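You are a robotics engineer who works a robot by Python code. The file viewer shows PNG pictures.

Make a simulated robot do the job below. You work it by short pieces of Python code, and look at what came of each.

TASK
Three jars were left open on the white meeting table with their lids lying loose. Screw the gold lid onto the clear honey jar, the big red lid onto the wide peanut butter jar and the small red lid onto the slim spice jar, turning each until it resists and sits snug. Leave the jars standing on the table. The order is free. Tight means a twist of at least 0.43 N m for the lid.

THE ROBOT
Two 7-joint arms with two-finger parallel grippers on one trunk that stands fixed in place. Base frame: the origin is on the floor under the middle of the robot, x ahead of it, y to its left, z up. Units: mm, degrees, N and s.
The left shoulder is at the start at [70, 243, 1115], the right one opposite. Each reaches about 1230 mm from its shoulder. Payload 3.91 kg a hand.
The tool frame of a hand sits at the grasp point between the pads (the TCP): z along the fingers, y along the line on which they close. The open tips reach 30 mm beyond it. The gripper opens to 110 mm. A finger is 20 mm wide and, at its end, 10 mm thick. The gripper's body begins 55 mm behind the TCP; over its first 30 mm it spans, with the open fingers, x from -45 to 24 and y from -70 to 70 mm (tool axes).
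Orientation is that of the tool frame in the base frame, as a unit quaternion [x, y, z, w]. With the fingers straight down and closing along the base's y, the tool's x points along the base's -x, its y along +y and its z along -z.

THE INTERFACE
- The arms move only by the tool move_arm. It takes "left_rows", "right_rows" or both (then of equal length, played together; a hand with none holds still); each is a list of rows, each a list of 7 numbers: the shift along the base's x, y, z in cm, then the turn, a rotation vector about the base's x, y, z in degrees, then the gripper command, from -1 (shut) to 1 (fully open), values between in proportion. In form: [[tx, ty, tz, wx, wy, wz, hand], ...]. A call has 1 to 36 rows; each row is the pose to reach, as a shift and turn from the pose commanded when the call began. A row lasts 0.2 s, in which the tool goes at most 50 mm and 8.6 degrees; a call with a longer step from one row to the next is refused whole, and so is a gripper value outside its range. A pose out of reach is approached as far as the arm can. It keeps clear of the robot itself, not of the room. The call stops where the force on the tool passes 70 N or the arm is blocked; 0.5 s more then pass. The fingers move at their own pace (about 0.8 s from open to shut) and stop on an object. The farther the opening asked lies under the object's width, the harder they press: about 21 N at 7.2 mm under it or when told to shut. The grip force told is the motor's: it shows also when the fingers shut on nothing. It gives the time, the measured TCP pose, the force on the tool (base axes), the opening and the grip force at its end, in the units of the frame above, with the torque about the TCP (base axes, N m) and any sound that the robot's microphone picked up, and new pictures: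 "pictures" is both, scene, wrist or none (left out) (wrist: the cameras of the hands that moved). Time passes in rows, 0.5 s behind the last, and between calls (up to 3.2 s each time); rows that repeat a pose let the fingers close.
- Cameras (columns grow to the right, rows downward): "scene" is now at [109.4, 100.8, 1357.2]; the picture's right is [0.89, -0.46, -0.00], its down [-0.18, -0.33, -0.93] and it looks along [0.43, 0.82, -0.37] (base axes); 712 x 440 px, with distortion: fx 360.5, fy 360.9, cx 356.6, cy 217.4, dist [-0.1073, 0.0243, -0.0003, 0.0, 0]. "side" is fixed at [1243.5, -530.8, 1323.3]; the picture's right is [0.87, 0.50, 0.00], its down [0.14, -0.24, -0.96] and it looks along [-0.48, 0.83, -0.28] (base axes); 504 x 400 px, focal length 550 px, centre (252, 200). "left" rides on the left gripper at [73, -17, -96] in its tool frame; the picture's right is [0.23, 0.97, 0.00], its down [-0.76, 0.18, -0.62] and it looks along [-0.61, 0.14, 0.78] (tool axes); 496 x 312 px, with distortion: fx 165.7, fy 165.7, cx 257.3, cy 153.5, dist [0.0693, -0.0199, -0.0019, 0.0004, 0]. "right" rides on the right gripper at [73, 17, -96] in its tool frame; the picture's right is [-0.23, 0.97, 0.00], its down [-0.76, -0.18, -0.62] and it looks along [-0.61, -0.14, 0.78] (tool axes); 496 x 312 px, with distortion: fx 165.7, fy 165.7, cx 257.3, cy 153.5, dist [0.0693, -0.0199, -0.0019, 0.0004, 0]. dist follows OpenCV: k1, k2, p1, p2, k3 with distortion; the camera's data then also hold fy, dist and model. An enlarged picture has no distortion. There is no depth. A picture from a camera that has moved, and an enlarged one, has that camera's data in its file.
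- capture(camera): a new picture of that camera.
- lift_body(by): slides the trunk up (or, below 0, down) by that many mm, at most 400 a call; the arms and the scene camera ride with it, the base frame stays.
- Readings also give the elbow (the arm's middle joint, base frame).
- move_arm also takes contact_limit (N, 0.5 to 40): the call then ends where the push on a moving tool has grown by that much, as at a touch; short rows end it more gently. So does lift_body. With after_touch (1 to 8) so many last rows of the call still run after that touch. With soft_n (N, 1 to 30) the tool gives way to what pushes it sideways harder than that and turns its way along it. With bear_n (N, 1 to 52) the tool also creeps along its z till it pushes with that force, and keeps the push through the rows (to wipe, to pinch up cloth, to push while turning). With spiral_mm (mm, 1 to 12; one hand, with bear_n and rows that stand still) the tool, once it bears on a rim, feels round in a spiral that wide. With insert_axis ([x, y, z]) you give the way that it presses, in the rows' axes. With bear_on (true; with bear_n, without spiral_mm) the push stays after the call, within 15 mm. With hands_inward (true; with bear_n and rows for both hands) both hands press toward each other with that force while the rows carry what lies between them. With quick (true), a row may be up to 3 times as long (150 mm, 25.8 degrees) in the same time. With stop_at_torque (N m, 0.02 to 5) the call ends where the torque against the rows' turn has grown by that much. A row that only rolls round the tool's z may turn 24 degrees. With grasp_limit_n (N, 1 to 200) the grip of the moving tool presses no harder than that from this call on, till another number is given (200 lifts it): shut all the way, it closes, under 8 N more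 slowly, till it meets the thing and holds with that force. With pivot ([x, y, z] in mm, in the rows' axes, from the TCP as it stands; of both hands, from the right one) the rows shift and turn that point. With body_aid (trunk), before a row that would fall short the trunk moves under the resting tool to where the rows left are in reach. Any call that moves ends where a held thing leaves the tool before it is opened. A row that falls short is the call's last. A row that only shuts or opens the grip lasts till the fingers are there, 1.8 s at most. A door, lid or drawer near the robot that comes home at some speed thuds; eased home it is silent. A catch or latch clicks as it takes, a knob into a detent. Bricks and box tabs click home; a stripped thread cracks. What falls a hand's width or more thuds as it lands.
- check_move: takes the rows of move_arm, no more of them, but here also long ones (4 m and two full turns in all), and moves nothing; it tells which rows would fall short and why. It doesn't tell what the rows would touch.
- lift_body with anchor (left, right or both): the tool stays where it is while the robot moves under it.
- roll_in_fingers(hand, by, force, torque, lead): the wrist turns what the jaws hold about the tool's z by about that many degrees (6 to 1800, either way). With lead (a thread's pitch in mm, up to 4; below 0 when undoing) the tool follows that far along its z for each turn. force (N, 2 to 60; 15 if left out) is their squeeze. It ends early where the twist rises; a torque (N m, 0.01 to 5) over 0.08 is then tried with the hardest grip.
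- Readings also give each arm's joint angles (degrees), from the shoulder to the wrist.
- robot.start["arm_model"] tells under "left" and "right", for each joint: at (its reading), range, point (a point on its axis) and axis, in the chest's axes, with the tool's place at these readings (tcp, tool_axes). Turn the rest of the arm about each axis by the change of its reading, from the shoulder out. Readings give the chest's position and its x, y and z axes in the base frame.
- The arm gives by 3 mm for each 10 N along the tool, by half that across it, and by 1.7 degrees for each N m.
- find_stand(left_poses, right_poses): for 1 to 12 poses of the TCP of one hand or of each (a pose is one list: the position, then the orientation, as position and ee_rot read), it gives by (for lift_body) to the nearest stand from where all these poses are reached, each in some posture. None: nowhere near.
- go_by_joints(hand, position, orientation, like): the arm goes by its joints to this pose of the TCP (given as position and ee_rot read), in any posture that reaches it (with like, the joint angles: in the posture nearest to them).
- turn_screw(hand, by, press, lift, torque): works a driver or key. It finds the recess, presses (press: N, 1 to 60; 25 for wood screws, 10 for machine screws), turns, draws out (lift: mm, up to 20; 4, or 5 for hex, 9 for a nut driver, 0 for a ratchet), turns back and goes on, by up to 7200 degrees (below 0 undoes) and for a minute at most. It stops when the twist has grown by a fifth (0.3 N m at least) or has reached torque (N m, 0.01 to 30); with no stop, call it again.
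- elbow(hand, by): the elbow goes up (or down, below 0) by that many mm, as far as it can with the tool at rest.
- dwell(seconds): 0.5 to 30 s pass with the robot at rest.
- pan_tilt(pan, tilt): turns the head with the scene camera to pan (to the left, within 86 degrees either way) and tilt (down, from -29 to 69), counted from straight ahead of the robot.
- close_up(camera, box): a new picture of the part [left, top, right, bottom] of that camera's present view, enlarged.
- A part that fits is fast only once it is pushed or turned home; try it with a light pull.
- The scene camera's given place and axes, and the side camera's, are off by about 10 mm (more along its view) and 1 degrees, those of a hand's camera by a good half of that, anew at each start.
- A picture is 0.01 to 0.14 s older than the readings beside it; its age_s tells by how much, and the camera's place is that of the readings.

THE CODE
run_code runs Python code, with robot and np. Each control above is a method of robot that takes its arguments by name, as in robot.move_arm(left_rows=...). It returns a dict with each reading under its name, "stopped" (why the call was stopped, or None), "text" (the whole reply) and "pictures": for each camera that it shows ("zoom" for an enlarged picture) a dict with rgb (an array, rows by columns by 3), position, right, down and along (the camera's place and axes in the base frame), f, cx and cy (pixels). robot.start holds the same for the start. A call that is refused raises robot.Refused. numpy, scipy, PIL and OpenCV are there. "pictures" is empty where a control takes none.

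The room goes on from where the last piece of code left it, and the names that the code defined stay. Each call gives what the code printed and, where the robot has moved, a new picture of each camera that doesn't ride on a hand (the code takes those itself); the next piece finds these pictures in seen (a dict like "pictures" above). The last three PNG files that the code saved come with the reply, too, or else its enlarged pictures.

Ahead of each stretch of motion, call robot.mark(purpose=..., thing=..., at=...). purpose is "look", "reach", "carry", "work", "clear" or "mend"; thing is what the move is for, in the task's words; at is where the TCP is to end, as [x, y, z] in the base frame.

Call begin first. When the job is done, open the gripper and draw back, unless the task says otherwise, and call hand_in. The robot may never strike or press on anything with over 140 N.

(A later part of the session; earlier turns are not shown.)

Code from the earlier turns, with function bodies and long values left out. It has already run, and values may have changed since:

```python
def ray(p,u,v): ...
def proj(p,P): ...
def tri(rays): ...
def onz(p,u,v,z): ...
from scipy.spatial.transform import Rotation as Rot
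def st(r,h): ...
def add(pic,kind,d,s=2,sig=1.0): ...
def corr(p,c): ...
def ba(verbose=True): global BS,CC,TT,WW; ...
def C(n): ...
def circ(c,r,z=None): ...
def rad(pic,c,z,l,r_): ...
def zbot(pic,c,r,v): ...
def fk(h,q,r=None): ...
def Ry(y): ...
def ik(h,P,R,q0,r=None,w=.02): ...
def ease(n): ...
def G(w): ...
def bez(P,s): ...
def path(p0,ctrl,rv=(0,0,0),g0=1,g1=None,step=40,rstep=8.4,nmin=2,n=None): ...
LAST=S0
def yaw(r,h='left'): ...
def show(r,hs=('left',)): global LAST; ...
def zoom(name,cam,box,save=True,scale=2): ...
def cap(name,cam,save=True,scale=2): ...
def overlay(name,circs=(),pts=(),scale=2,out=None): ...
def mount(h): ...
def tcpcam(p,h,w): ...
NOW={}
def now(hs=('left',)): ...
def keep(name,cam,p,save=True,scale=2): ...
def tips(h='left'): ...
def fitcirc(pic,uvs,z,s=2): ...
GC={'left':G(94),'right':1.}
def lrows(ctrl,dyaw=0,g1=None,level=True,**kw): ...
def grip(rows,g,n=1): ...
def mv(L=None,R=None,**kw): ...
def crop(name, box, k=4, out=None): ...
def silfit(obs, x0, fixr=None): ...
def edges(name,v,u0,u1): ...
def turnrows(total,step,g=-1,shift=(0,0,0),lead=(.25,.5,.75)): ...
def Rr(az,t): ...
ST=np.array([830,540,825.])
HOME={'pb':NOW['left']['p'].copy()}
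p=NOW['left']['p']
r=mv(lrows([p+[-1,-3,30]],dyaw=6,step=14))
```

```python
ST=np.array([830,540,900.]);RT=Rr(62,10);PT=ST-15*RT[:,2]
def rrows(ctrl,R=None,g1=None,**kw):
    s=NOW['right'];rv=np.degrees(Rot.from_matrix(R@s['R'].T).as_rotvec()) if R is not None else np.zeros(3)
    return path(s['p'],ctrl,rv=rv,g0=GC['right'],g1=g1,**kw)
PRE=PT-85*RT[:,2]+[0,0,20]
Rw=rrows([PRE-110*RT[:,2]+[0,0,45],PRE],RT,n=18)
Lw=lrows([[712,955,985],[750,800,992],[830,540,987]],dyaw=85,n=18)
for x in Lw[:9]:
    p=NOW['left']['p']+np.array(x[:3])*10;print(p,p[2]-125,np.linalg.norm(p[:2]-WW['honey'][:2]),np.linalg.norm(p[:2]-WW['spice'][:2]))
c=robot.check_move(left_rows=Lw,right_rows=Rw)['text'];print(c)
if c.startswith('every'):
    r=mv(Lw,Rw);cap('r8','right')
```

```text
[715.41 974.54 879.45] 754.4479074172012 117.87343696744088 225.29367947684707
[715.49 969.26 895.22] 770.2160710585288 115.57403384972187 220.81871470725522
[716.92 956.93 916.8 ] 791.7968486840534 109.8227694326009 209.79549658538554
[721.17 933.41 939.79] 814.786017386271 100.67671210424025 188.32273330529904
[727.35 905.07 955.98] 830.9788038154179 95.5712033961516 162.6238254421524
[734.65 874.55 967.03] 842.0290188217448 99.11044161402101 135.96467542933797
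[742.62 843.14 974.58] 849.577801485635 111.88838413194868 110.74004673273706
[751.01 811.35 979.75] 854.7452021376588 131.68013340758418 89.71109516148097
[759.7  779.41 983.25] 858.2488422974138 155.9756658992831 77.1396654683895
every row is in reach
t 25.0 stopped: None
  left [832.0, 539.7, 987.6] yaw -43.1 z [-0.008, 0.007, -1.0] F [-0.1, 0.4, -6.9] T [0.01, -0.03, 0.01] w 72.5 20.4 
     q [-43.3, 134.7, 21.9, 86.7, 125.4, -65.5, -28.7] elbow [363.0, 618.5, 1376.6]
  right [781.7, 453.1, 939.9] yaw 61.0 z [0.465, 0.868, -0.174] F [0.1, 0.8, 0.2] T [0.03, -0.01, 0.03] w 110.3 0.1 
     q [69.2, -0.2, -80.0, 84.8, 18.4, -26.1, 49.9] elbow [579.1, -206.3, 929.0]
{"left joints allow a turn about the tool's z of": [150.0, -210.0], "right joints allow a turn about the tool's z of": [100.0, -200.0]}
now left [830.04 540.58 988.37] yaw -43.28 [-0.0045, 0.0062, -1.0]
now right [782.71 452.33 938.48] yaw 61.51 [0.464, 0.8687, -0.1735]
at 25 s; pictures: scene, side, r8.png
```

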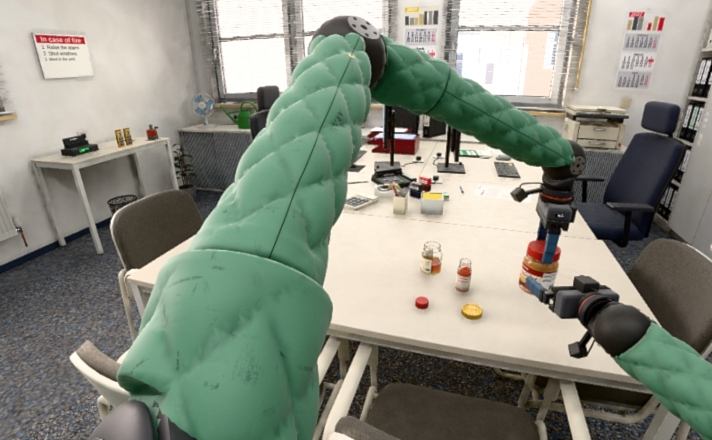

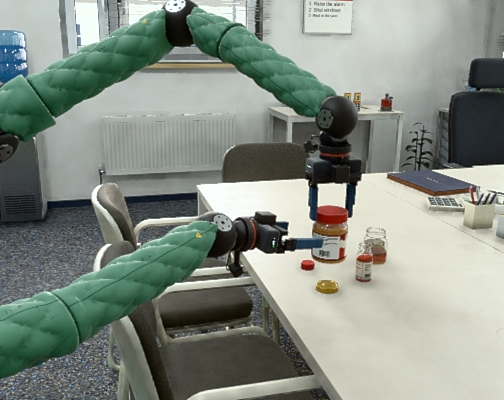

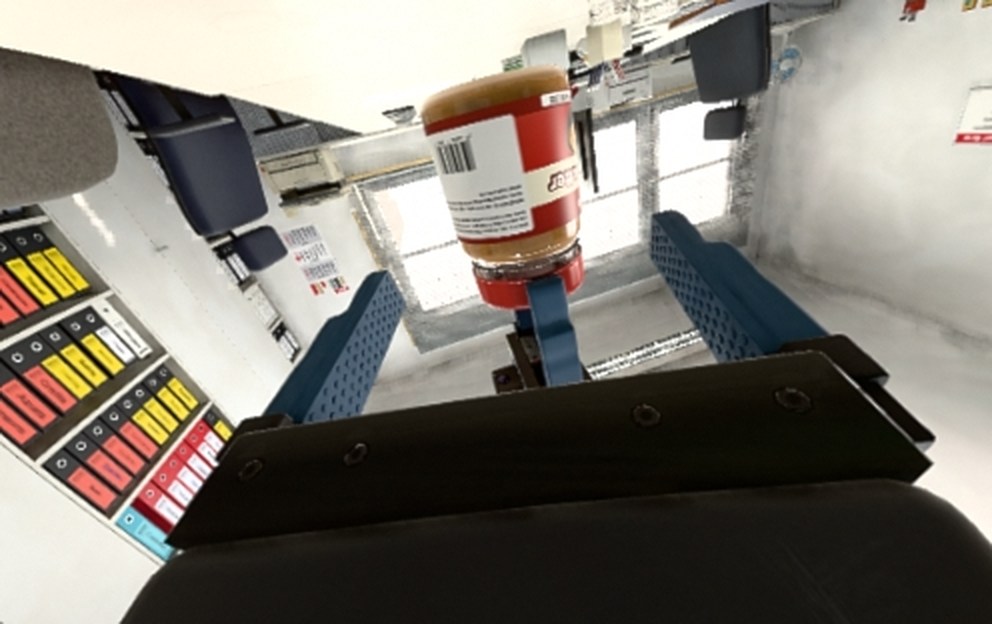

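```python
s=NOW['left'];ax=lambda d:s['p']+s['R'][:,2]*d
zoom('r8z','right',[150,20,380,165],save=False);overlay('r8z',[circ(ax(32.5),36),circ(ax(55),39.4),circ(ax(116),39.4)],tips('right'))
zoom('s8z','side',[270,185,375,268],save=False);overlay('s8z',[circ(ax(32.5),36),circ(ax(55),39.4),circ(ax(116),39.4)],tips('right'))
```

```text
at 25 s; pictures: r8z.png, s8z.png
```

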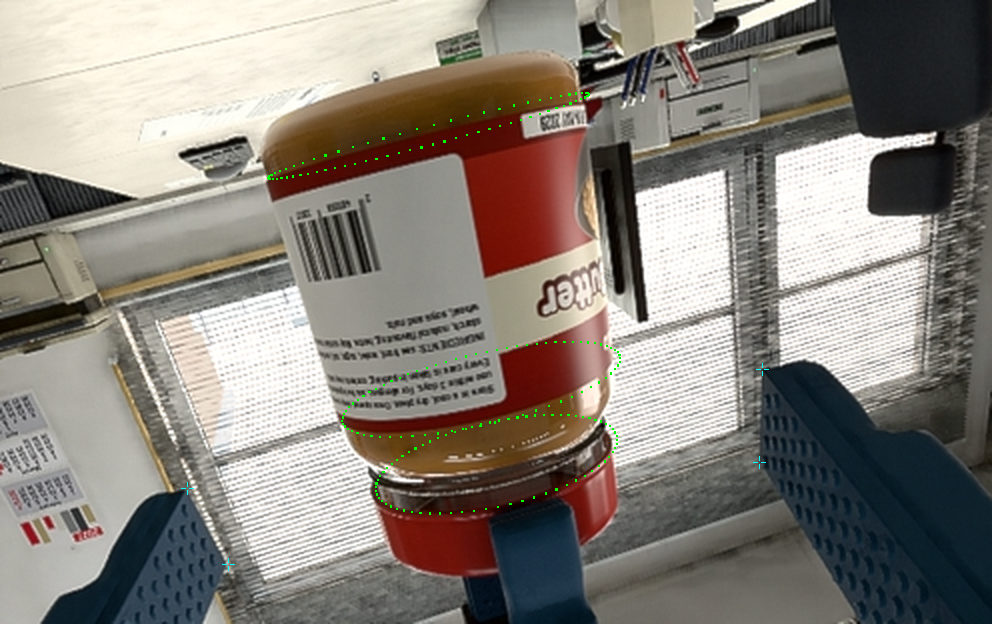

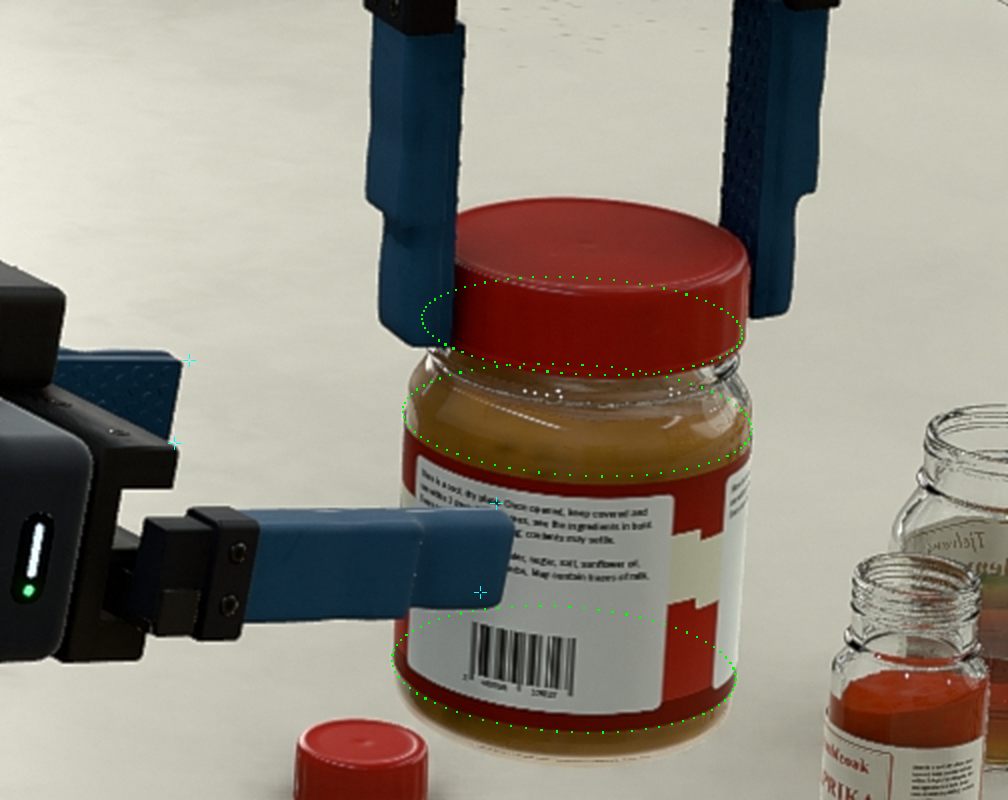

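```python
Gp=ax(85)-0.8*RT[:,1];PT=Gp-14*RT[:,2]
robot.mark(purpose='reach',thing='peanut butter jar',at=PT.tolist())
r=mv(None,grip(rrows([PT-40*RT[:,2],PT],RT,step=25),-1));show(r,('left',));now(('left',))
zoom('s9z','side',[280,185,385,268]);cap('r9','right');
```

```text
t 27.9 stopped: None
  right [826.0, 529.6, 906.1] yaw 62.2 z [0.457, 0.871, -0.177] F [-0.1, 0.1, 0.5] T [-0.01, -0.01, 0.02] w 77.1 20.9 
     q [70.2, -9.5, -82.0, 67.9, 20.9, -18.0, 47.2] elbow [565.8, -116.4, 944.0]
{"right joints allow a turn about the tool's z of": [80.0, -190.0]}
now right [824.9  527.98 906.99] yaw 63.16 [0.4586, 0.8711, -0.1758]
t 27.9 stopped: None
  left [832.1, 539.5, 987.8] yaw -43.1 z [-0.007, 0.005, -1.0] F [0.1, -0.4, -6.1] T [-0.09, -0.01, -0.03] w 72.5 20.6 
     q [-43.2, 134.7, 22.0, 86.7, 125.4, -65.5, -28.7] elbow [363.8, 617.2, 1376.9]
{"right joints allow a turn about the tool's z of": [80.0, -190.0]}
now left [830.14 540.48 988.55] yaw -43.28 [-0.0045, 0.0043, -1.0]
at 28 s; pictures: scene, side, s9z.png, r9.png
```

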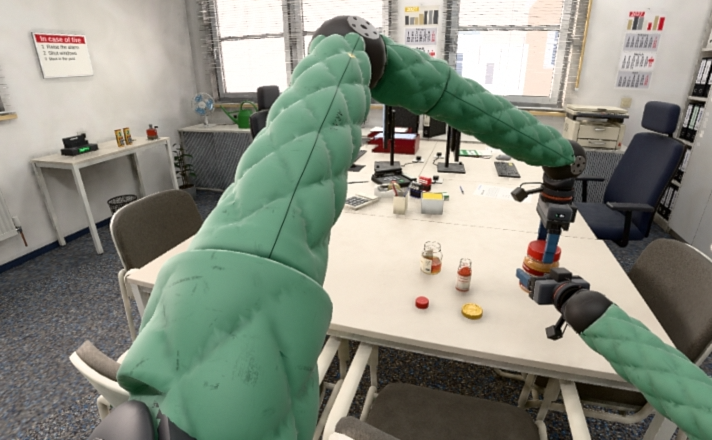

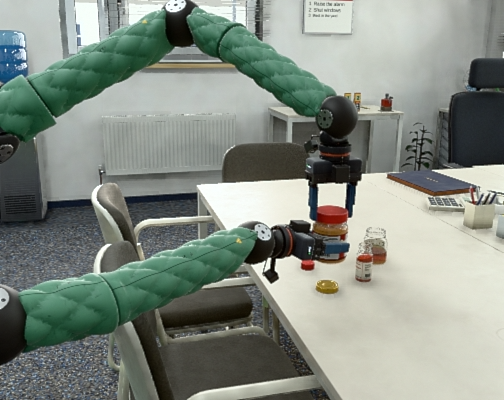

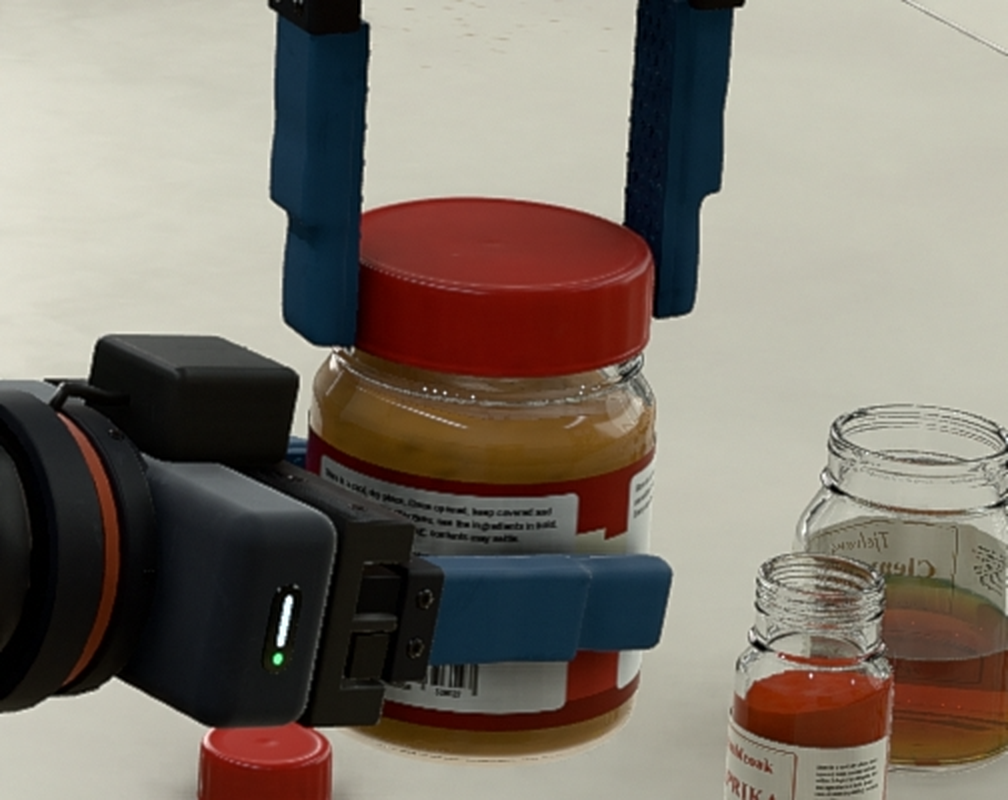

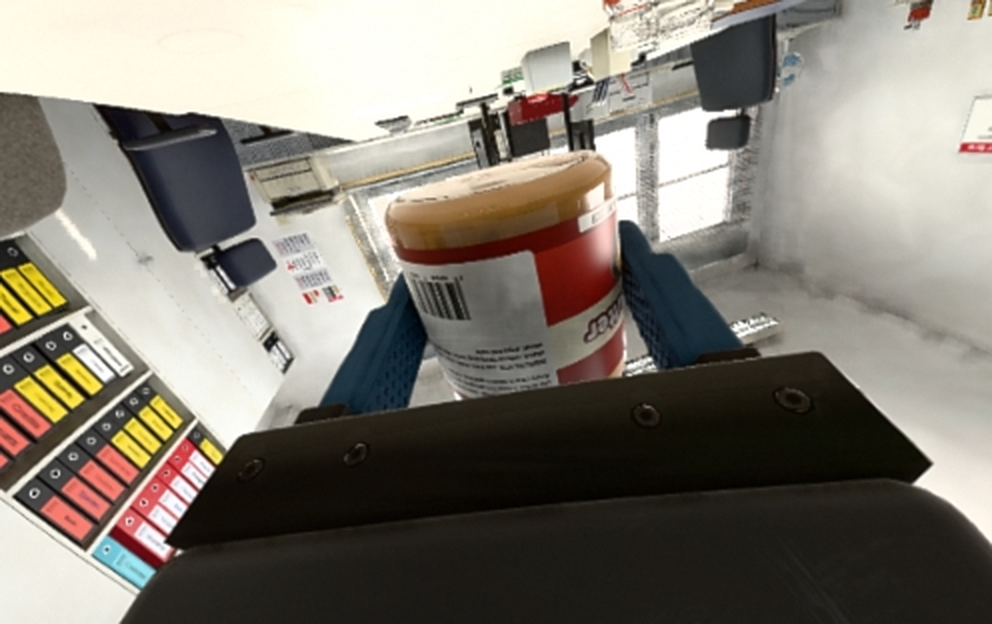

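```python
def rollrows(total,step,lead=(.6,)):
    z=NOW['left']['R'][:,2]
    return [[0,0,0]+[float(c) for c in z*abs(x[5])*np.sign(total)]+[-1] for x in turnrows(total,step,lead=lead)]
robot.mark(purpose='work',thing='big red lid',at=NOW['left']['p'].tolist())
r=mv(rollrows(60,2.5),stop_at_torque=0.55);show(r,('right',));now(('right',))
zoom('s10z','side',[280,185,385,268]);cap('r10','right');
```

```text
t 29.2 stopped: stopped in row 4 (left hand): the torque grew by the amount asked; the commanded pose is now the measured one
  left [832.2, 539.5, 990.0] yaw -48.4 z [0.002, 0.005, -1.0] F [1.6, -1.7, -4.4] T [-0.16, -0.01, -0.11] w 72.5 20.6 
     q [-43.4, 134.0, 23.0, 87.0, 124.2, -65.8, -33.3] elbow [361.2, 621.4, 1373.5]
{"left joints allow a turn about the tool's z of": [140.0, -210.0], 'stopped in row 4 (left hand)': 'the torque grew by the amount asked; the commanded pose is now the measured one'}
now left [832.42 539.3  989.48] yaw -48.58 [0.0031, 0.0048, -1.0]
t 29.2 stopped: stopped in row 4 (left hand): the torque grew by the amount asked; the commanded pose is now the measured one
  right [824.8, 527.4, 908.5] yaw 63.7 z [0.471, 0.865, -0.176] F [-2.2, 1.2, -1.1] T [0.02, -0.11, 0.16] w 77.1 21.3 
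     q [69.5, -9.5, -81.1, 68.1, 19.4, -18.9, 47.2] elbow [565.9, -115.8, 935.1]
{"left joints allow a turn about the tool's z of": [140.0, -210.0], 'stopped in row 4 (left hand)': 'the torque grew by the amount asked; the commanded pose is now the measured one'}
now right [825.27 527.22 908.5 ] yaw 63.62 [0.4712, 0.8646, -0.1746]
at 29 s; pictures: scene, side, s10z.png, r10.png
```

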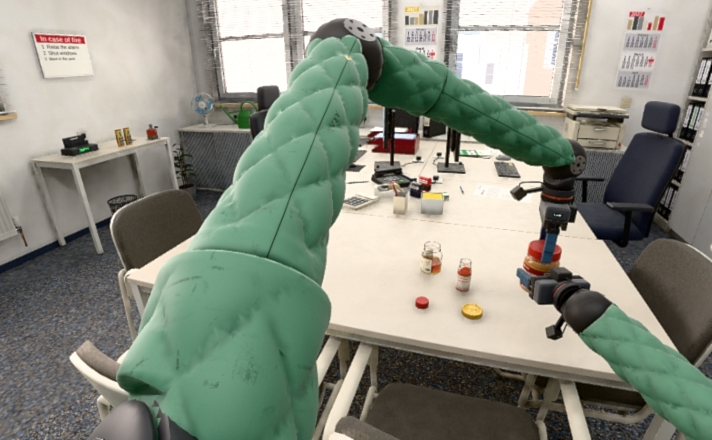

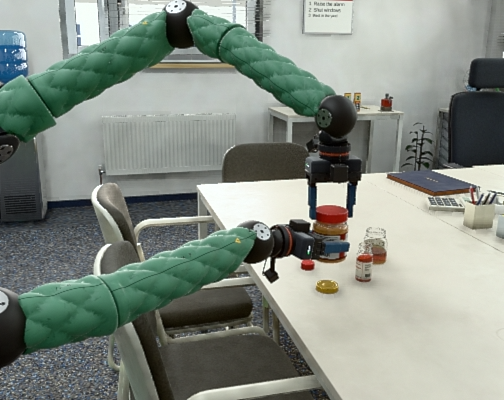

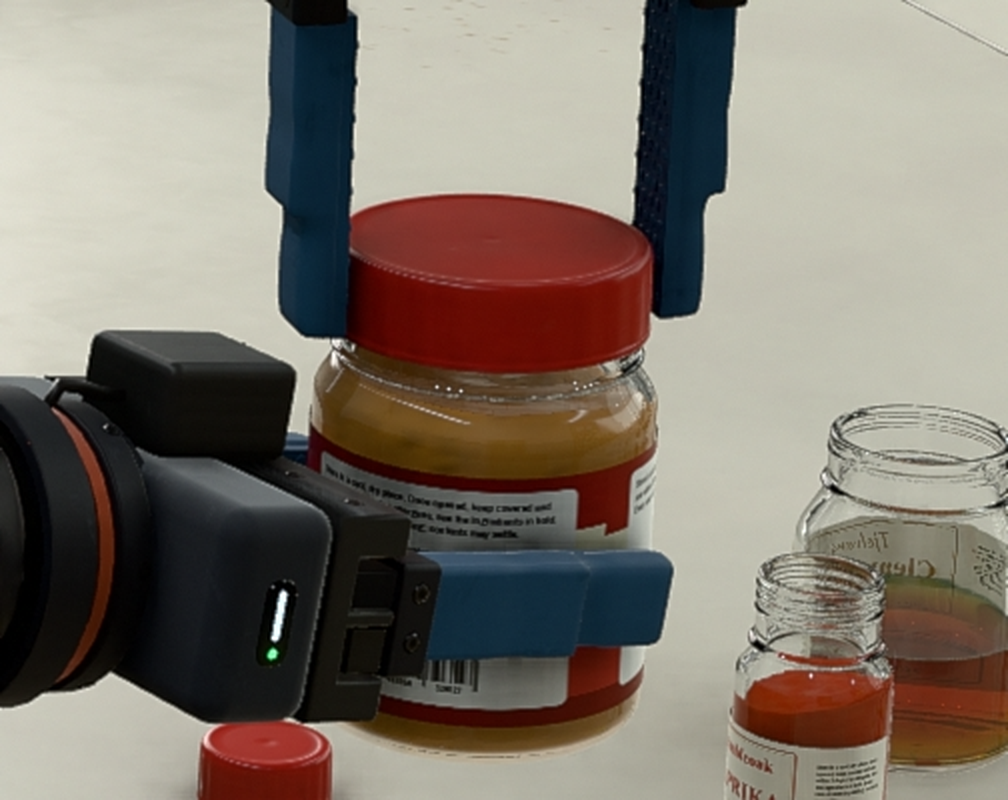

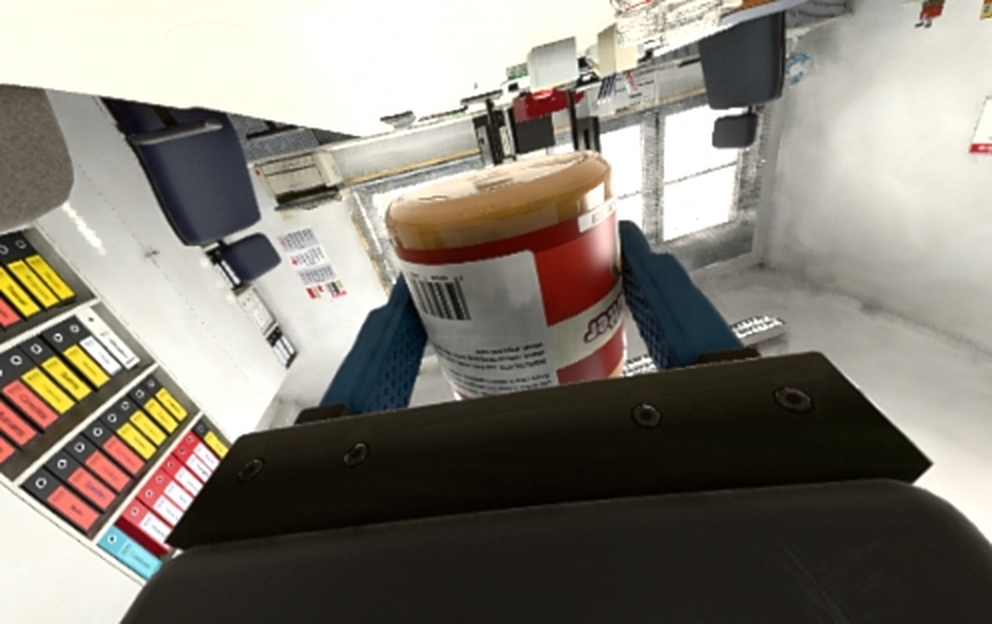

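```python
r=mv(rollrows(2.8,1.0,lead=()),stop_at_torque=0.95);show(r,('right',));now(('right',))
```

```text
t 30.3 stopped: None
  left [832.7, 539.4, 990.0] yaw -50.2 z [0.001, 0.002, -1.0] F [4.8, -0.8, -3.8] T [-0.04, -0.22, 0.59] w 72.5 21.0 
     q [-43.7, 133.8, 23.5, 86.8, 124.1, -66.1, -35.0] elbow [361.7, 621.3, 1368.7]
{"left joints allow a turn about the tool's z of": [140.0, -220.0]}
now left [832.27 538.6  989.54] yaw -50.15 [0.0017, 0.0014, -1.0]
t 30.3 stopped: None
  right [825.2, 527.9, 908.5] yaw 62.5 z [0.49, 0.853, -0.178] F [-3.1, 1.5, -2.9] T [-0.12, -0.11, -0.51] w 77.1 21.3 
     q [68.7, -9.8, -79.9, 68.3, 17.9, -20.5, 47.4] elbow [561.4, -112.9, 931.1]
{"left joints allow a turn about the tool's z of": [140.0, -220.0]}
now right [825.83 528.79 908.23] yaw 63.01 [0.4898, 0.854, -0.1755]
at 30 s; pictures: scene, side
```

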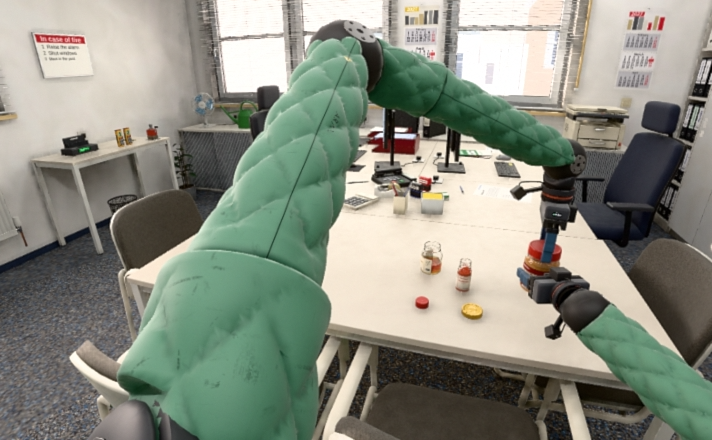

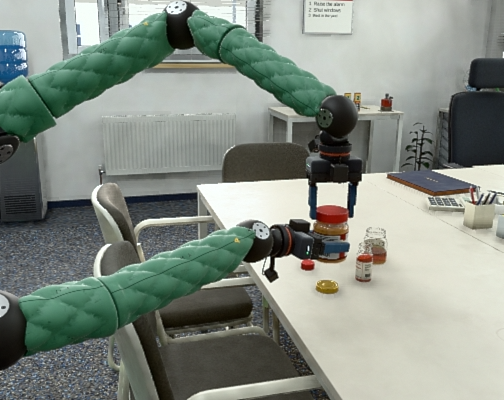

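```python
robot.mark(purpose='clear',thing='peanut butter jar',at=NOW['right']['p'].tolist())
r=mv(None,[[0,0,0,0,0,0,1]]);show(r,('left',));now(('left',))
def clear_report(rows,R,below,others):
    s=NOW['right'];fs=[s['p']+s['R']@np.array([0,b*(s['w']/2+t),z]) for b in(1,-1) for t in (0,12) for z in np.arange(-55,31,5)];fs=np.array(fs)
    for x in rows:
        p=NOW['left']['p']+np.array(x[:3])*10
        print(p,'bottom %.0f'%(p[2]-below),'fingers %.0f'%(np.linalg.norm(fs[:,:2]-p[:2],axis=1).min()-R),{n:round(float(np.linalg.norm(p[:2]-WW[n][:2])-R-rr)) for n,rr in others.items()})
p=NOW['left']['p'];H=HOME['pb']
Lw=lrows([p+[75,110,0],[700,800,1000],[H[0]-5,H[1],1020],[H[0],H[1],855]],dyaw=-12,step=38)
clear_report(Lw,39.5,125,{'honey':35,'spice':22});print(robot.check_move(left_rows=Lw)['text'])
```

```text
t 31.5 stopped: None
  right [825.7, 526.2, 909.2] yaw 63.5 z [0.49, 0.853, -0.179] F [-0.1, 1.0, -0.2] T [0.0, -0.03, -0.01] w 110.1 0.1 
     q [68.9, -9.7, -80.0, 68.5, 18.0, -20.7, 47.3] elbow [563.6, -113.9, 932.3]
{'left_mean force': [1.47, -0.37, -3.88], 'right_mean force': [-1.67, 0.55, -2.38], "right joints allow a turn about the tool's z of": [80.0, -180.0]}
now right [826.18 527.72 909.24] yaw 64.03 [0.4903, 0.8531, -0.1787]
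t 31.5 stopped: None
  left [830.6, 539.9, 987.7] yaw -51.3 z [-0.007, 0.003, -1.0] F [0.5, 0.5, -5.5] T [-0.01, 0.01, 0.02] w 72.5 20.8 
     q [-43.8, 133.8, 23.6, 86.8, 124.1, -66.5, -36.0] elbow [359.8, 623.4, 1367.2]
{'left_mean force': [1.47, -0.37, -3.88], 'right_mean force': [-1.67, 0.55, -2.38], "right joints allow a turn about the tool's z of": [80.0, -180.0]}
now left [831.44 540.11 987.7 ] yaw -51.26 [-0.006, 0.0031, -1.0]
[836.15 547.85 987.73] bottom 863 fingers 14 {'honey': 301, 'spice': 175}
[843.02 564.58 987.92] bottom 863 fingers 13 {'honey': 284, 'spice': 159}
[846.56 591.43 988.55] bottom 864 fingers 15 {'honey': 258, 'spice': 132}
[841.5  627.21 989.81] bottom 865 fingers 28 {'honey': 222, 'spice': 96}
[830.17 661.59 991.21] bottom 866 fingers 49 {'honey': 187, 'spice': 62}
[815.85 694.86 992.46] bottom 867 fingers 74 {'honey': 153, 'spice': 31}
[800.22 727.55 993.31] bottom 868 fingers 103 {'honey': 122, 'spice': 6}
[784.25 760.08 993.49] bottom 868 fingers 134 {'honey': 92, 'spice': -4}
[768.59 792.76 992.62] bottom 868 fingers 167 {'honey': 66, 'spice': 7}
[753.83 825.77 990.17] bottom 865 fingers 201 {'honey': 44, 'spice': 31}
[740.53 859.12 985.27] bottom 860 fingers 236 {'honey': 28, 'spice': 60}
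[729.37 892.46 976.59] bottom 852 fingers 271 {'honey': 22, 'spice': 91}
[721.23 924.53 962.  ] bottom 837 fingers 304 {'honey': 26, 'spice': 120}
[716.91 952.14 939.18] bottom 814 fingers 332 {'honey': 34, 'spice': 144}
[716.17 970.71 908.28] bottom 783 fingers 350 {'honey': 41, 'spice': 160}
[716.87 977.69 882.07] bottom 757 fingers 357 {'honey': 43, 'spice': 166}
[717.48 979.51 864.05] bottom 739 fingers 359 {'honey': 44, 'spice': 167}
[717.77 979.73 855.  ] bottom 730 fingers 359 {'honey': 44, 'spice': 167}
every row is in reach
at 32 s; pictures: scene, side
```

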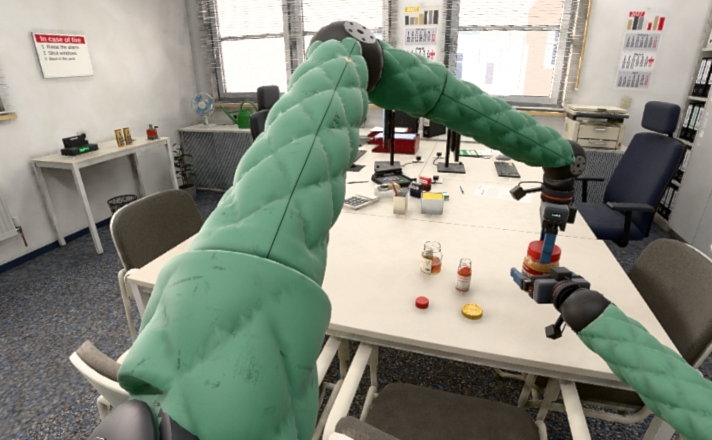

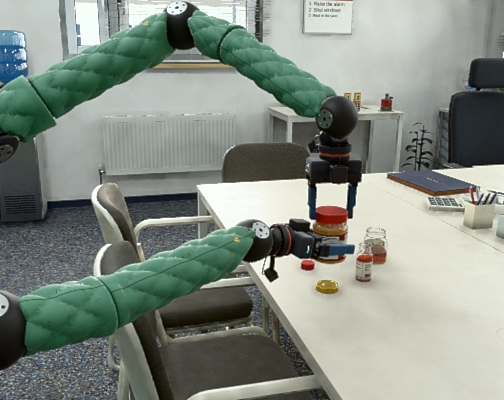

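```python
robot.mark(purpose='carry',thing='peanut butter jar',at=[float(H[0]),float(H[1]),845])
r=mv(Lw)
if not r['stopped']:
    d=NOW['left']['p'][2]-840
    r=mv([[0,0,-float(z)/10,0,0,0,-1] for z in np.linspace(0,d,6)[1:]],contact_limit=4)
zoom('s11z','side',[305,190,389,257]);
```

```text
t 35.6 stopped: None
  left [718.4, 981.6, 855.4] yaw -63.1 z [0.01, -0.004, -1.0] F [0.2, -0.1, -5.9] T [-0.01, 0.03, 0.04] w 72.5 21.4 
     q [-60.2, 114.7, 25.3, 51.0, 124.7, -69.6, -90.5] elbow [295.0, 729.5, 1206.4]
{"left joints allow a turn about the tool's z of": [80.0, -270.0]}
now left [718.47 982.94 855.57] yaw -63.22 [0.0117, -0.0034, -0.9999]
t 37.2 stopped: stopped in row 5 (left hand): the force on the tool changed by as much as was asked; the commanded pose now lies on the row's line, as far along as the tool got
  left [718.7, 978.4, 844.7] yaw -63.1 z [0.008, -0.002, -1.0] F [0.4, 0.2, -4.6] T [0.06, 0.06, -0.02] w 72.5 21.1 
     q [-61.2, 114.7, 25.5, 51.2, 124.9, -68.9, -90.4] elbow [299.0, 725.3, 1198.5]
{"left joints allow a turn about the tool's z of": [80.0, -270.0], 'stopped in row 5 (left hand)': "the force on the tool changed by as much as was asked; the commanded pose now lies on the row's line, as far along as the tool got"}
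now left [719.47 979.63 844.66] yaw -63.17 [0.008, -0.0029, -1.0]
at 37 s; pictures: scene, side, s11z.png
```

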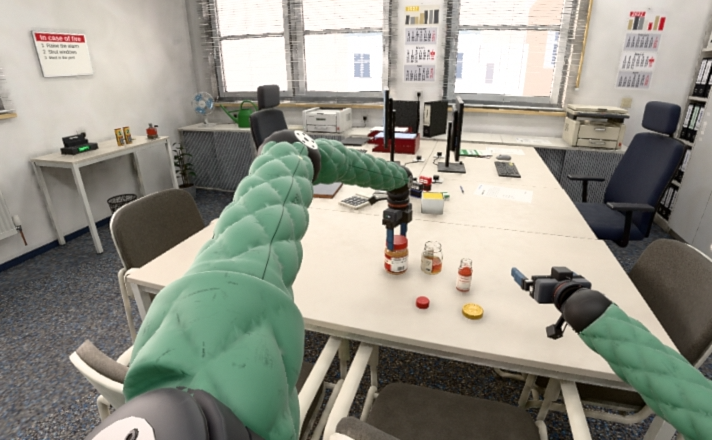

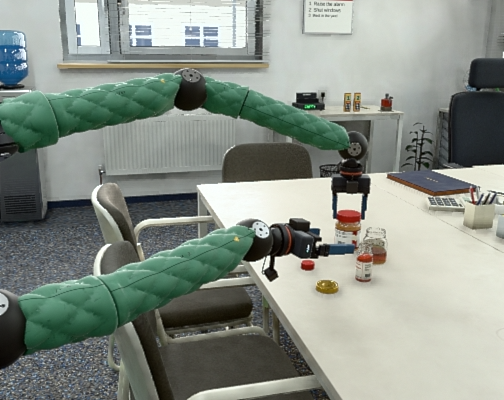

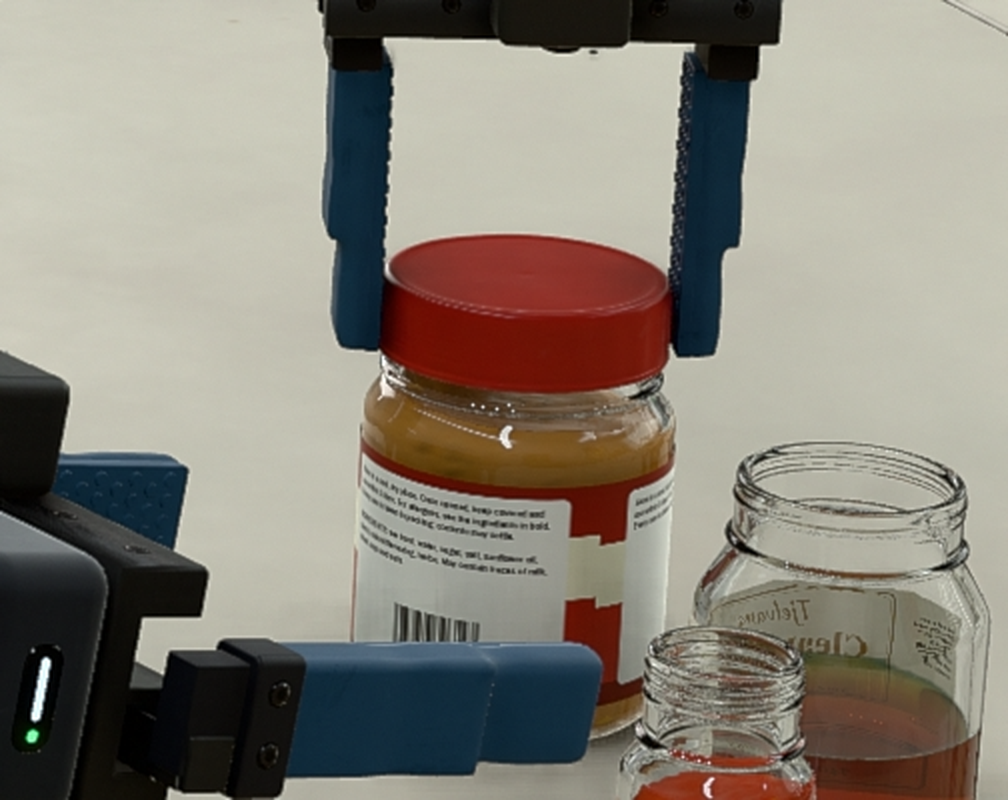

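```python
p=NOW['left']['p']
robot.mark(purpose='clear',thing='big red lid',at=(p+[0,0,35]).tolist())
r=mv([[0,0,0,0,0,0,G(84)]])
p=NOW['left']['p'];Lg=WW['gold']
Lw=lrows([p+[0,0,130],[700,900,880],[700,700,890],[Lg[0],Lg[1],860],[Lg[0],Lg[1],795]],dyaw=196)
for x in Lw:
    q=p+np.array(x[:3])*10;print(q,q[2]-30,[round(float(np.linalg.norm(q[:2]-WW[n][:2]))) for n in('pb','honey','spice')])
print(robot.check_move(left_rows=Lw)['text'])
```

```text
t 38.7 stopped: None
  left [718.2, 978.6, 845.2] yaw -63.2 z [0.008, -0.002, -1.0] F [0.2, -0.4, 0.9] T [0.01, -0.01, 0.02] w 83.3 0.1 
     q [-61.4, 114.8, 25.7, 50.9, 125.1, -69.0, -90.6] elbow [296.8, 725.9, 1198.2]
{'left_mean force': [-0.16, 0.1, -0.58], 'right_mean force': [-0.01, 0.02, -0.08], "left joints allow a turn about the tool's z of": [80.0, -270.0]}
now left [719.01 979.76 845.23] yaw -63.22 [0.0079, -0.0043, -1.0]
[719.   979.72 849.46] 819.4595335633541 [4, 117, 228]
[718.93 979.4  857.9 ] 827.903507889156 [4, 117, 228]
[718.65 978.07 870.5 ] 840.5010579723294 [5, 117, 227]
[717.83 973.56 886.72] 856.7242961320242 [9, 115, 223]
[716.37 963.72 900.19] 870.1903365947383 [19, 113, 216]
[714.68 948.75 907.55] 877.5540553042682 [34, 110, 204]
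[713.38 932.09 909.84] 879.8390447529652 [51, 108, 192]
[712.57 915.22 909.51] 879.5121391687276 [68, 109, 180]
[712.22 898.41 907.84] 877.8396934745251 [85, 112, 169]
[712.33 881.68 905.41] 875.4070028255916 [101, 116, 158]
[712.87 865.04 902.5 ] 872.5034353549235 [118, 123, 148]
[713.85 848.48 899.28] 869.2801791032334 [134, 131, 138]
[715.3  832.   895.81] 865.8141558331091 [151, 139, 130]
[717.24 815.62 892.14] 862.1371630365828 [167, 149, 123]
[719.7  799.36 888.25] 858.2452416552039 [184, 160, 118]
[722.73 783.25 884.11] 854.1053854324085 [200, 171, 114]
[726.4  767.37 879.65] 849.647976874546 [216, 182, 112]
[730.77 751.79 874.76] 844.7638765933171 [231, 193, 111]
[735.94 736.67 869.28] 839.279132359893 [247, 205, 112]
[741.99 722.22 862.93] 832.9348431857401 [262, 216, 113]
[748.96 708.85 855.33] 825.3331388943192 [276, 226, 116]
[756.75 697.2  845.92] 815.9191773343075 [288, 235, 118]
[764.76 688.25 834.09] 804.0920295237012 [299, 241, 120]
[771.62 682.88 819.68] 789.6806119794994 [305, 245, 121]
[774.93 681.12 807.6 ] 777.5966718721187 [307, 246, 121]
[775.95 680.74 799.22] 769.2224991842685 [308, 246, 120]
[776.09 680.7  795.  ] 765.0 [308, 246, 120]
left hand would fall short: row 24, 25, 26, 27 (row 24: joint 1, 7 at its end (1 is at the shoulder); short by 3.0 mm and 56.0 degrees; another posture of the arm reaches the last pose; with body_aid the robot looks for a place from which the rows are in reach)
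at 39 s; pictures: scene, side
```

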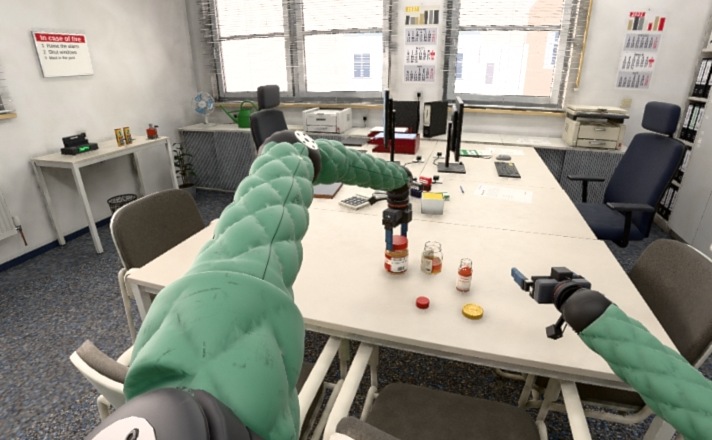

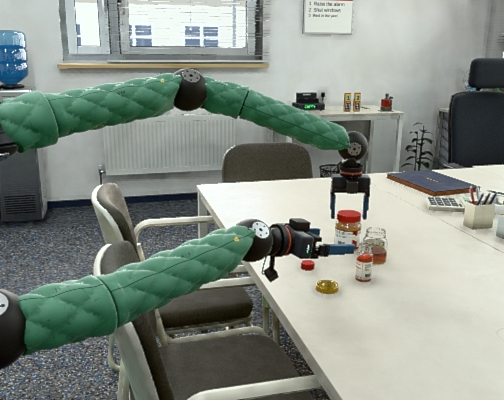

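```python
def lrows(ctrl,dyaw=0,g1=None,level=True,**kw):
    s=NOW['left'];g0=GC['left']
    rows=path(s['p'],ctrl,rv=(0,0,dyaw),g0=g0,g1=g1,**kw)
    tv=np.cross(s['R'][:,2],[0,0,-1])*float(level)
    for row,e in zip(rows,ease(len(rows))):
        rv=np.degrees((Rot.from_rotvec([0,0,np.radians(dyaw*e)])*Rot.from_rotvec(tv*e)).as_rotvec())
        if abs(dyaw*e)>90 and rv[2]*dyaw<0: rv=rv*(1-360/np.linalg.norm(rv))
        row[3:6]=[float(x) for x in rv]
    return rows
Lw=lrows([p+[0,0,130],[700,900,880],[700,700,890],[Lg[0],Lg[1],860],[Lg[0],Lg[1],795]],dyaw=196,level=.7)
c=robot.check_move(left_rows=Lw)['text'];print(c)
if c.startswith('every'):
    robot.mark(purpose='reach',thing='gold lid',at=[776.1,680.7,752])
    r=mv(Lw)
    zoom('l12z','left',[175,60,335,161],save=False);overlay('l12z',[circ(Lg,28.6,731.5),circ(Lg,29,720)],[Lg]+tips())
    zoom('s12z','side',[285,235,369,302],save=False);overlay('s12z',[circ(Lg,28.6,731.5)],[Lg]+tips())
    zoom('c12z','scene',[415,255,533,328],save=False);overlay('c12z',[circ(Lg,28.6,731.5)],[Lg]+tips())
```

```text
every row is in reach
t 44.6 stopped: None
  left [773.2, 679.8, 795.7] yaw 133.0 z [0.002, -0.005, -1.0] F [0.4, -0.5, -0.5] T [0.01, -0.01, -0.01] w 83.3 0.1 
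     q [-51.0, 132.5, 5.6, 83.7, 132.9, -46.7, 131.8] elbow [378.1, 637.4, 1316.3]
{"left joints allow a turn about the tool's z of": [310.0, -60.0]}
now left [772.57 679.63 795.44] yaw 132.91 [-0.0, -0.0014, -1.0]
at 45 s; pictures: scene, side, l12z.png, s12z.png, c12z.png
```

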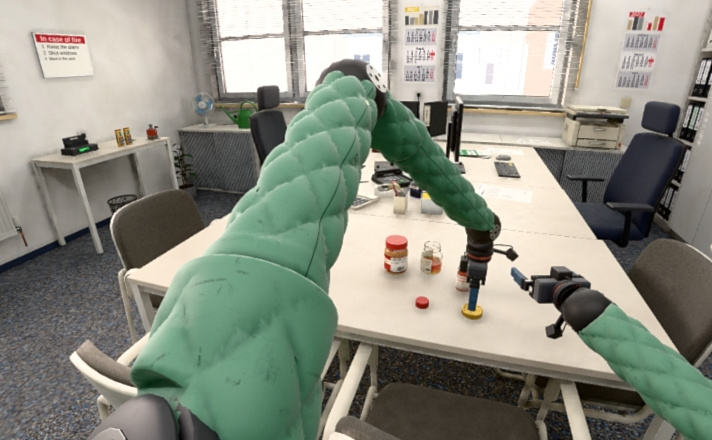

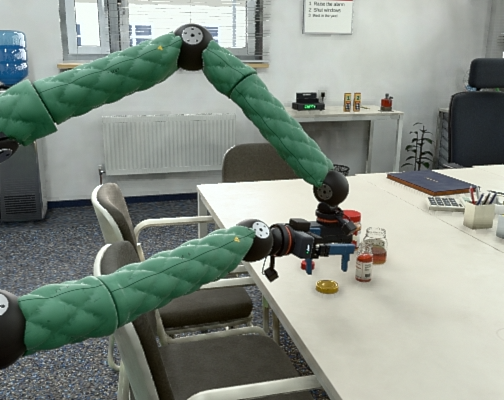

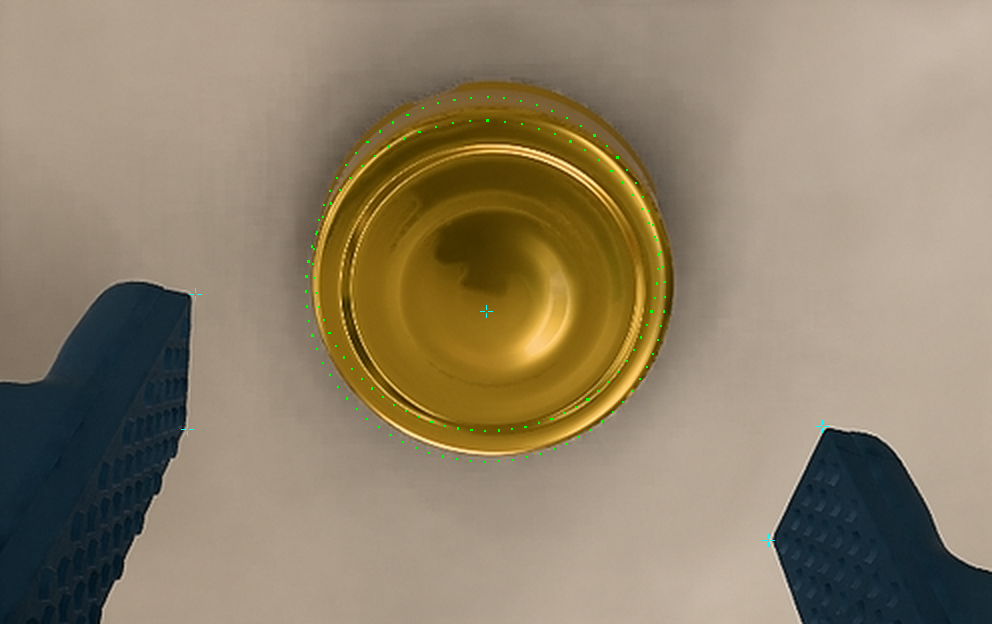

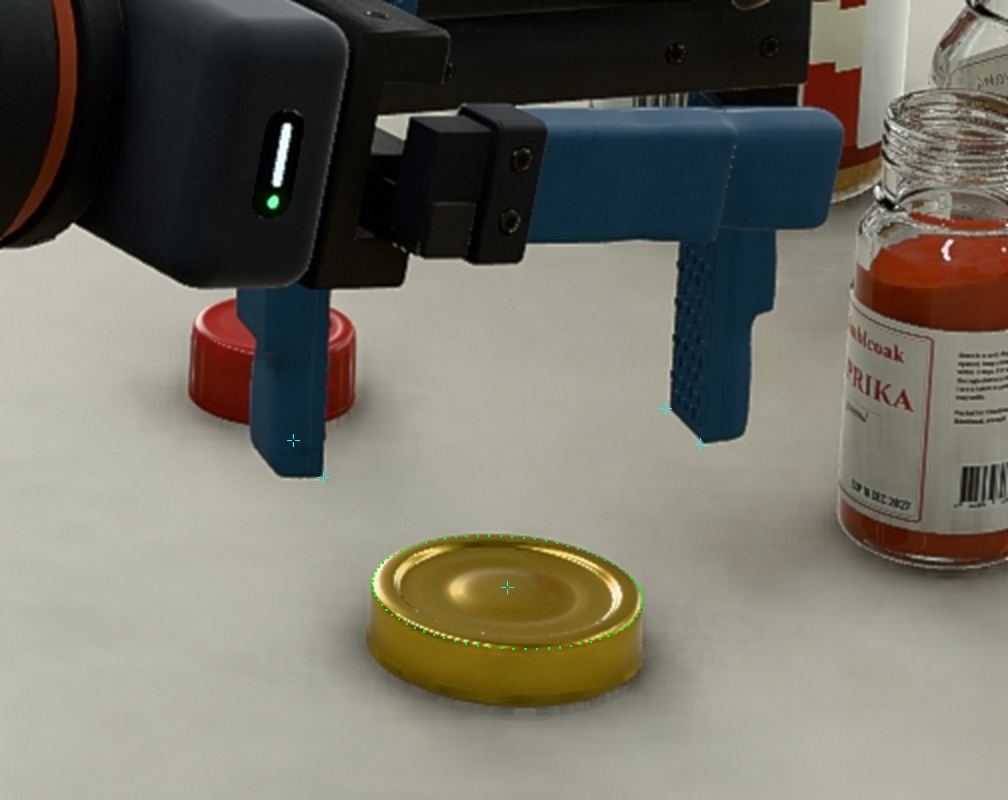

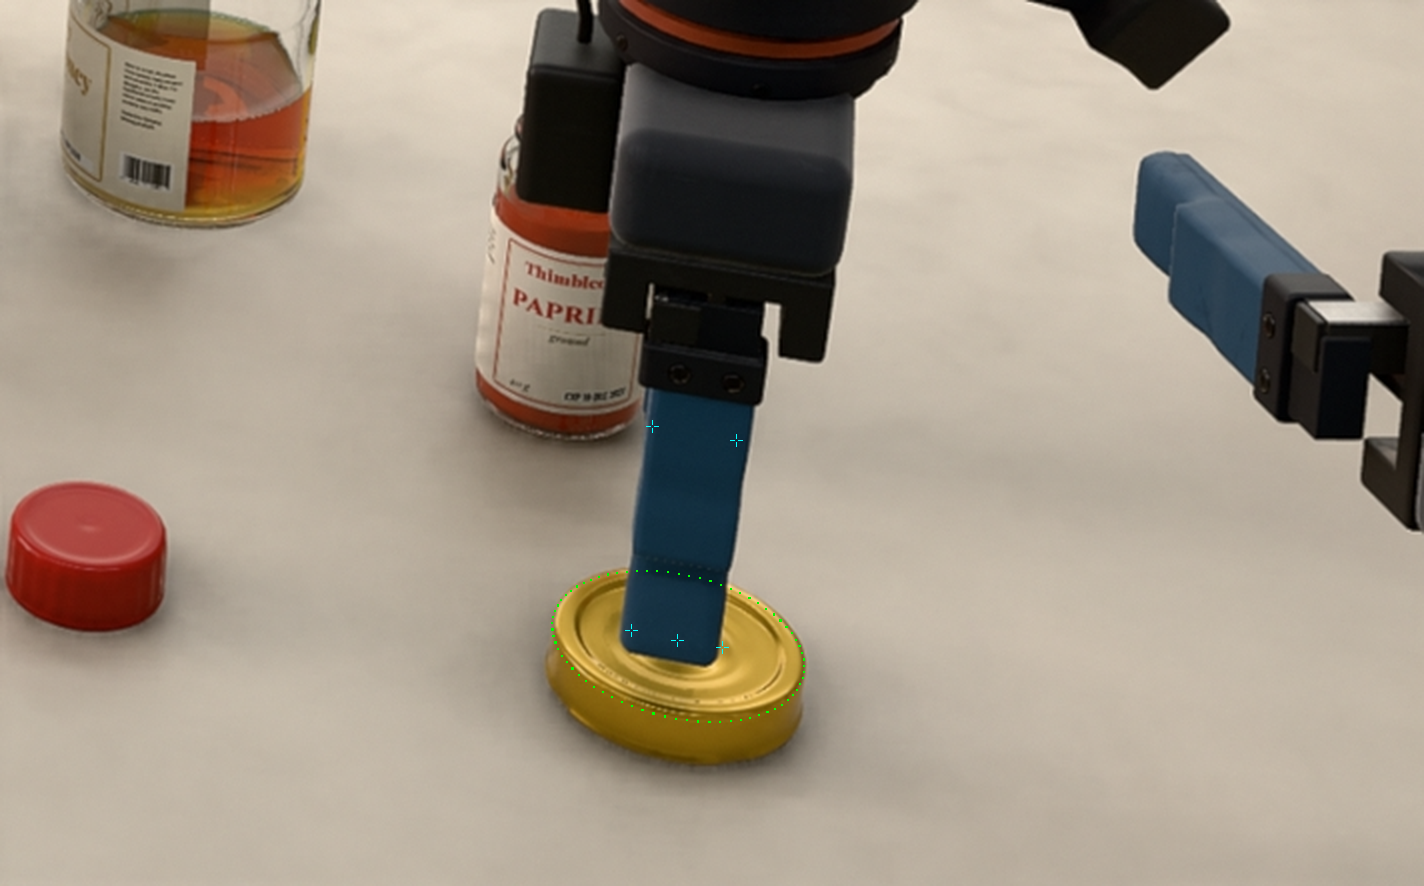

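```python
a=fitcirc('l12z',[(313,290),(674,285),(495,456),(365,405),(625,402)],731);b=fitcirc('l12z',[(345,290),(640,290),(495,149),(495,428)],732);print(a,b)
T=(a[0][:2]+b[0][:2])/2;print(T)
assert np.linalg.norm(T-Lg[:2])<3.5
robot.mark(purpose='reach',thing='gold lid',at=[float(T[0]),float(T[1]),752.3])
r=mv(grip(lrows([[T[0],T[1],780],[T[0],T[1],752.5]],step=20,g1=G(74),level=.5),-1))
zoom('l13z','left',[150,60,370,200],save=False);overlay('l13z',[circ(NOW['left']['p'],28.7,731),circ(NOW['left']['p'],29.4,720.5)],tips())
zoom('s13z','side',[285,235,369,302],save=False);overlay('s13z',[circ(NOW['left']['p'],28.7,731.5)],tips())
```

```text
(array([776.2 , 679.11,  28.76]), array([-0.03,  0.02, -0.03,  0.05, -0.01])) (array([776.85, 678.86,  23.26]), array([ 0.1 ,  0.1 , -0.11, -0.09]))
[776.52 678.99]
t 47.4 stopped: None
  left [778.5, 678.6, 752.5] yaw 132.9 z [-0.004, -0.005, -1.0] F [-0.1, 0.4, 0.8] T [-0.02, 0.0, 0.01] w 58.0 21.1 
     q [-56.4, 132.7, 7.9, 81.4, 133.0, -44.7, 131.5] elbow [395.8, 637.8, 1287.0]
{"left joints allow a turn about the tool's z of": [310.0, -60.0]}
now left [778.21 679.31 752.07] yaw 132.69 [-0.0023, -0.004, -1.0]
at 47 s; pictures: scene, side, l13z.png, s13z.png
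```

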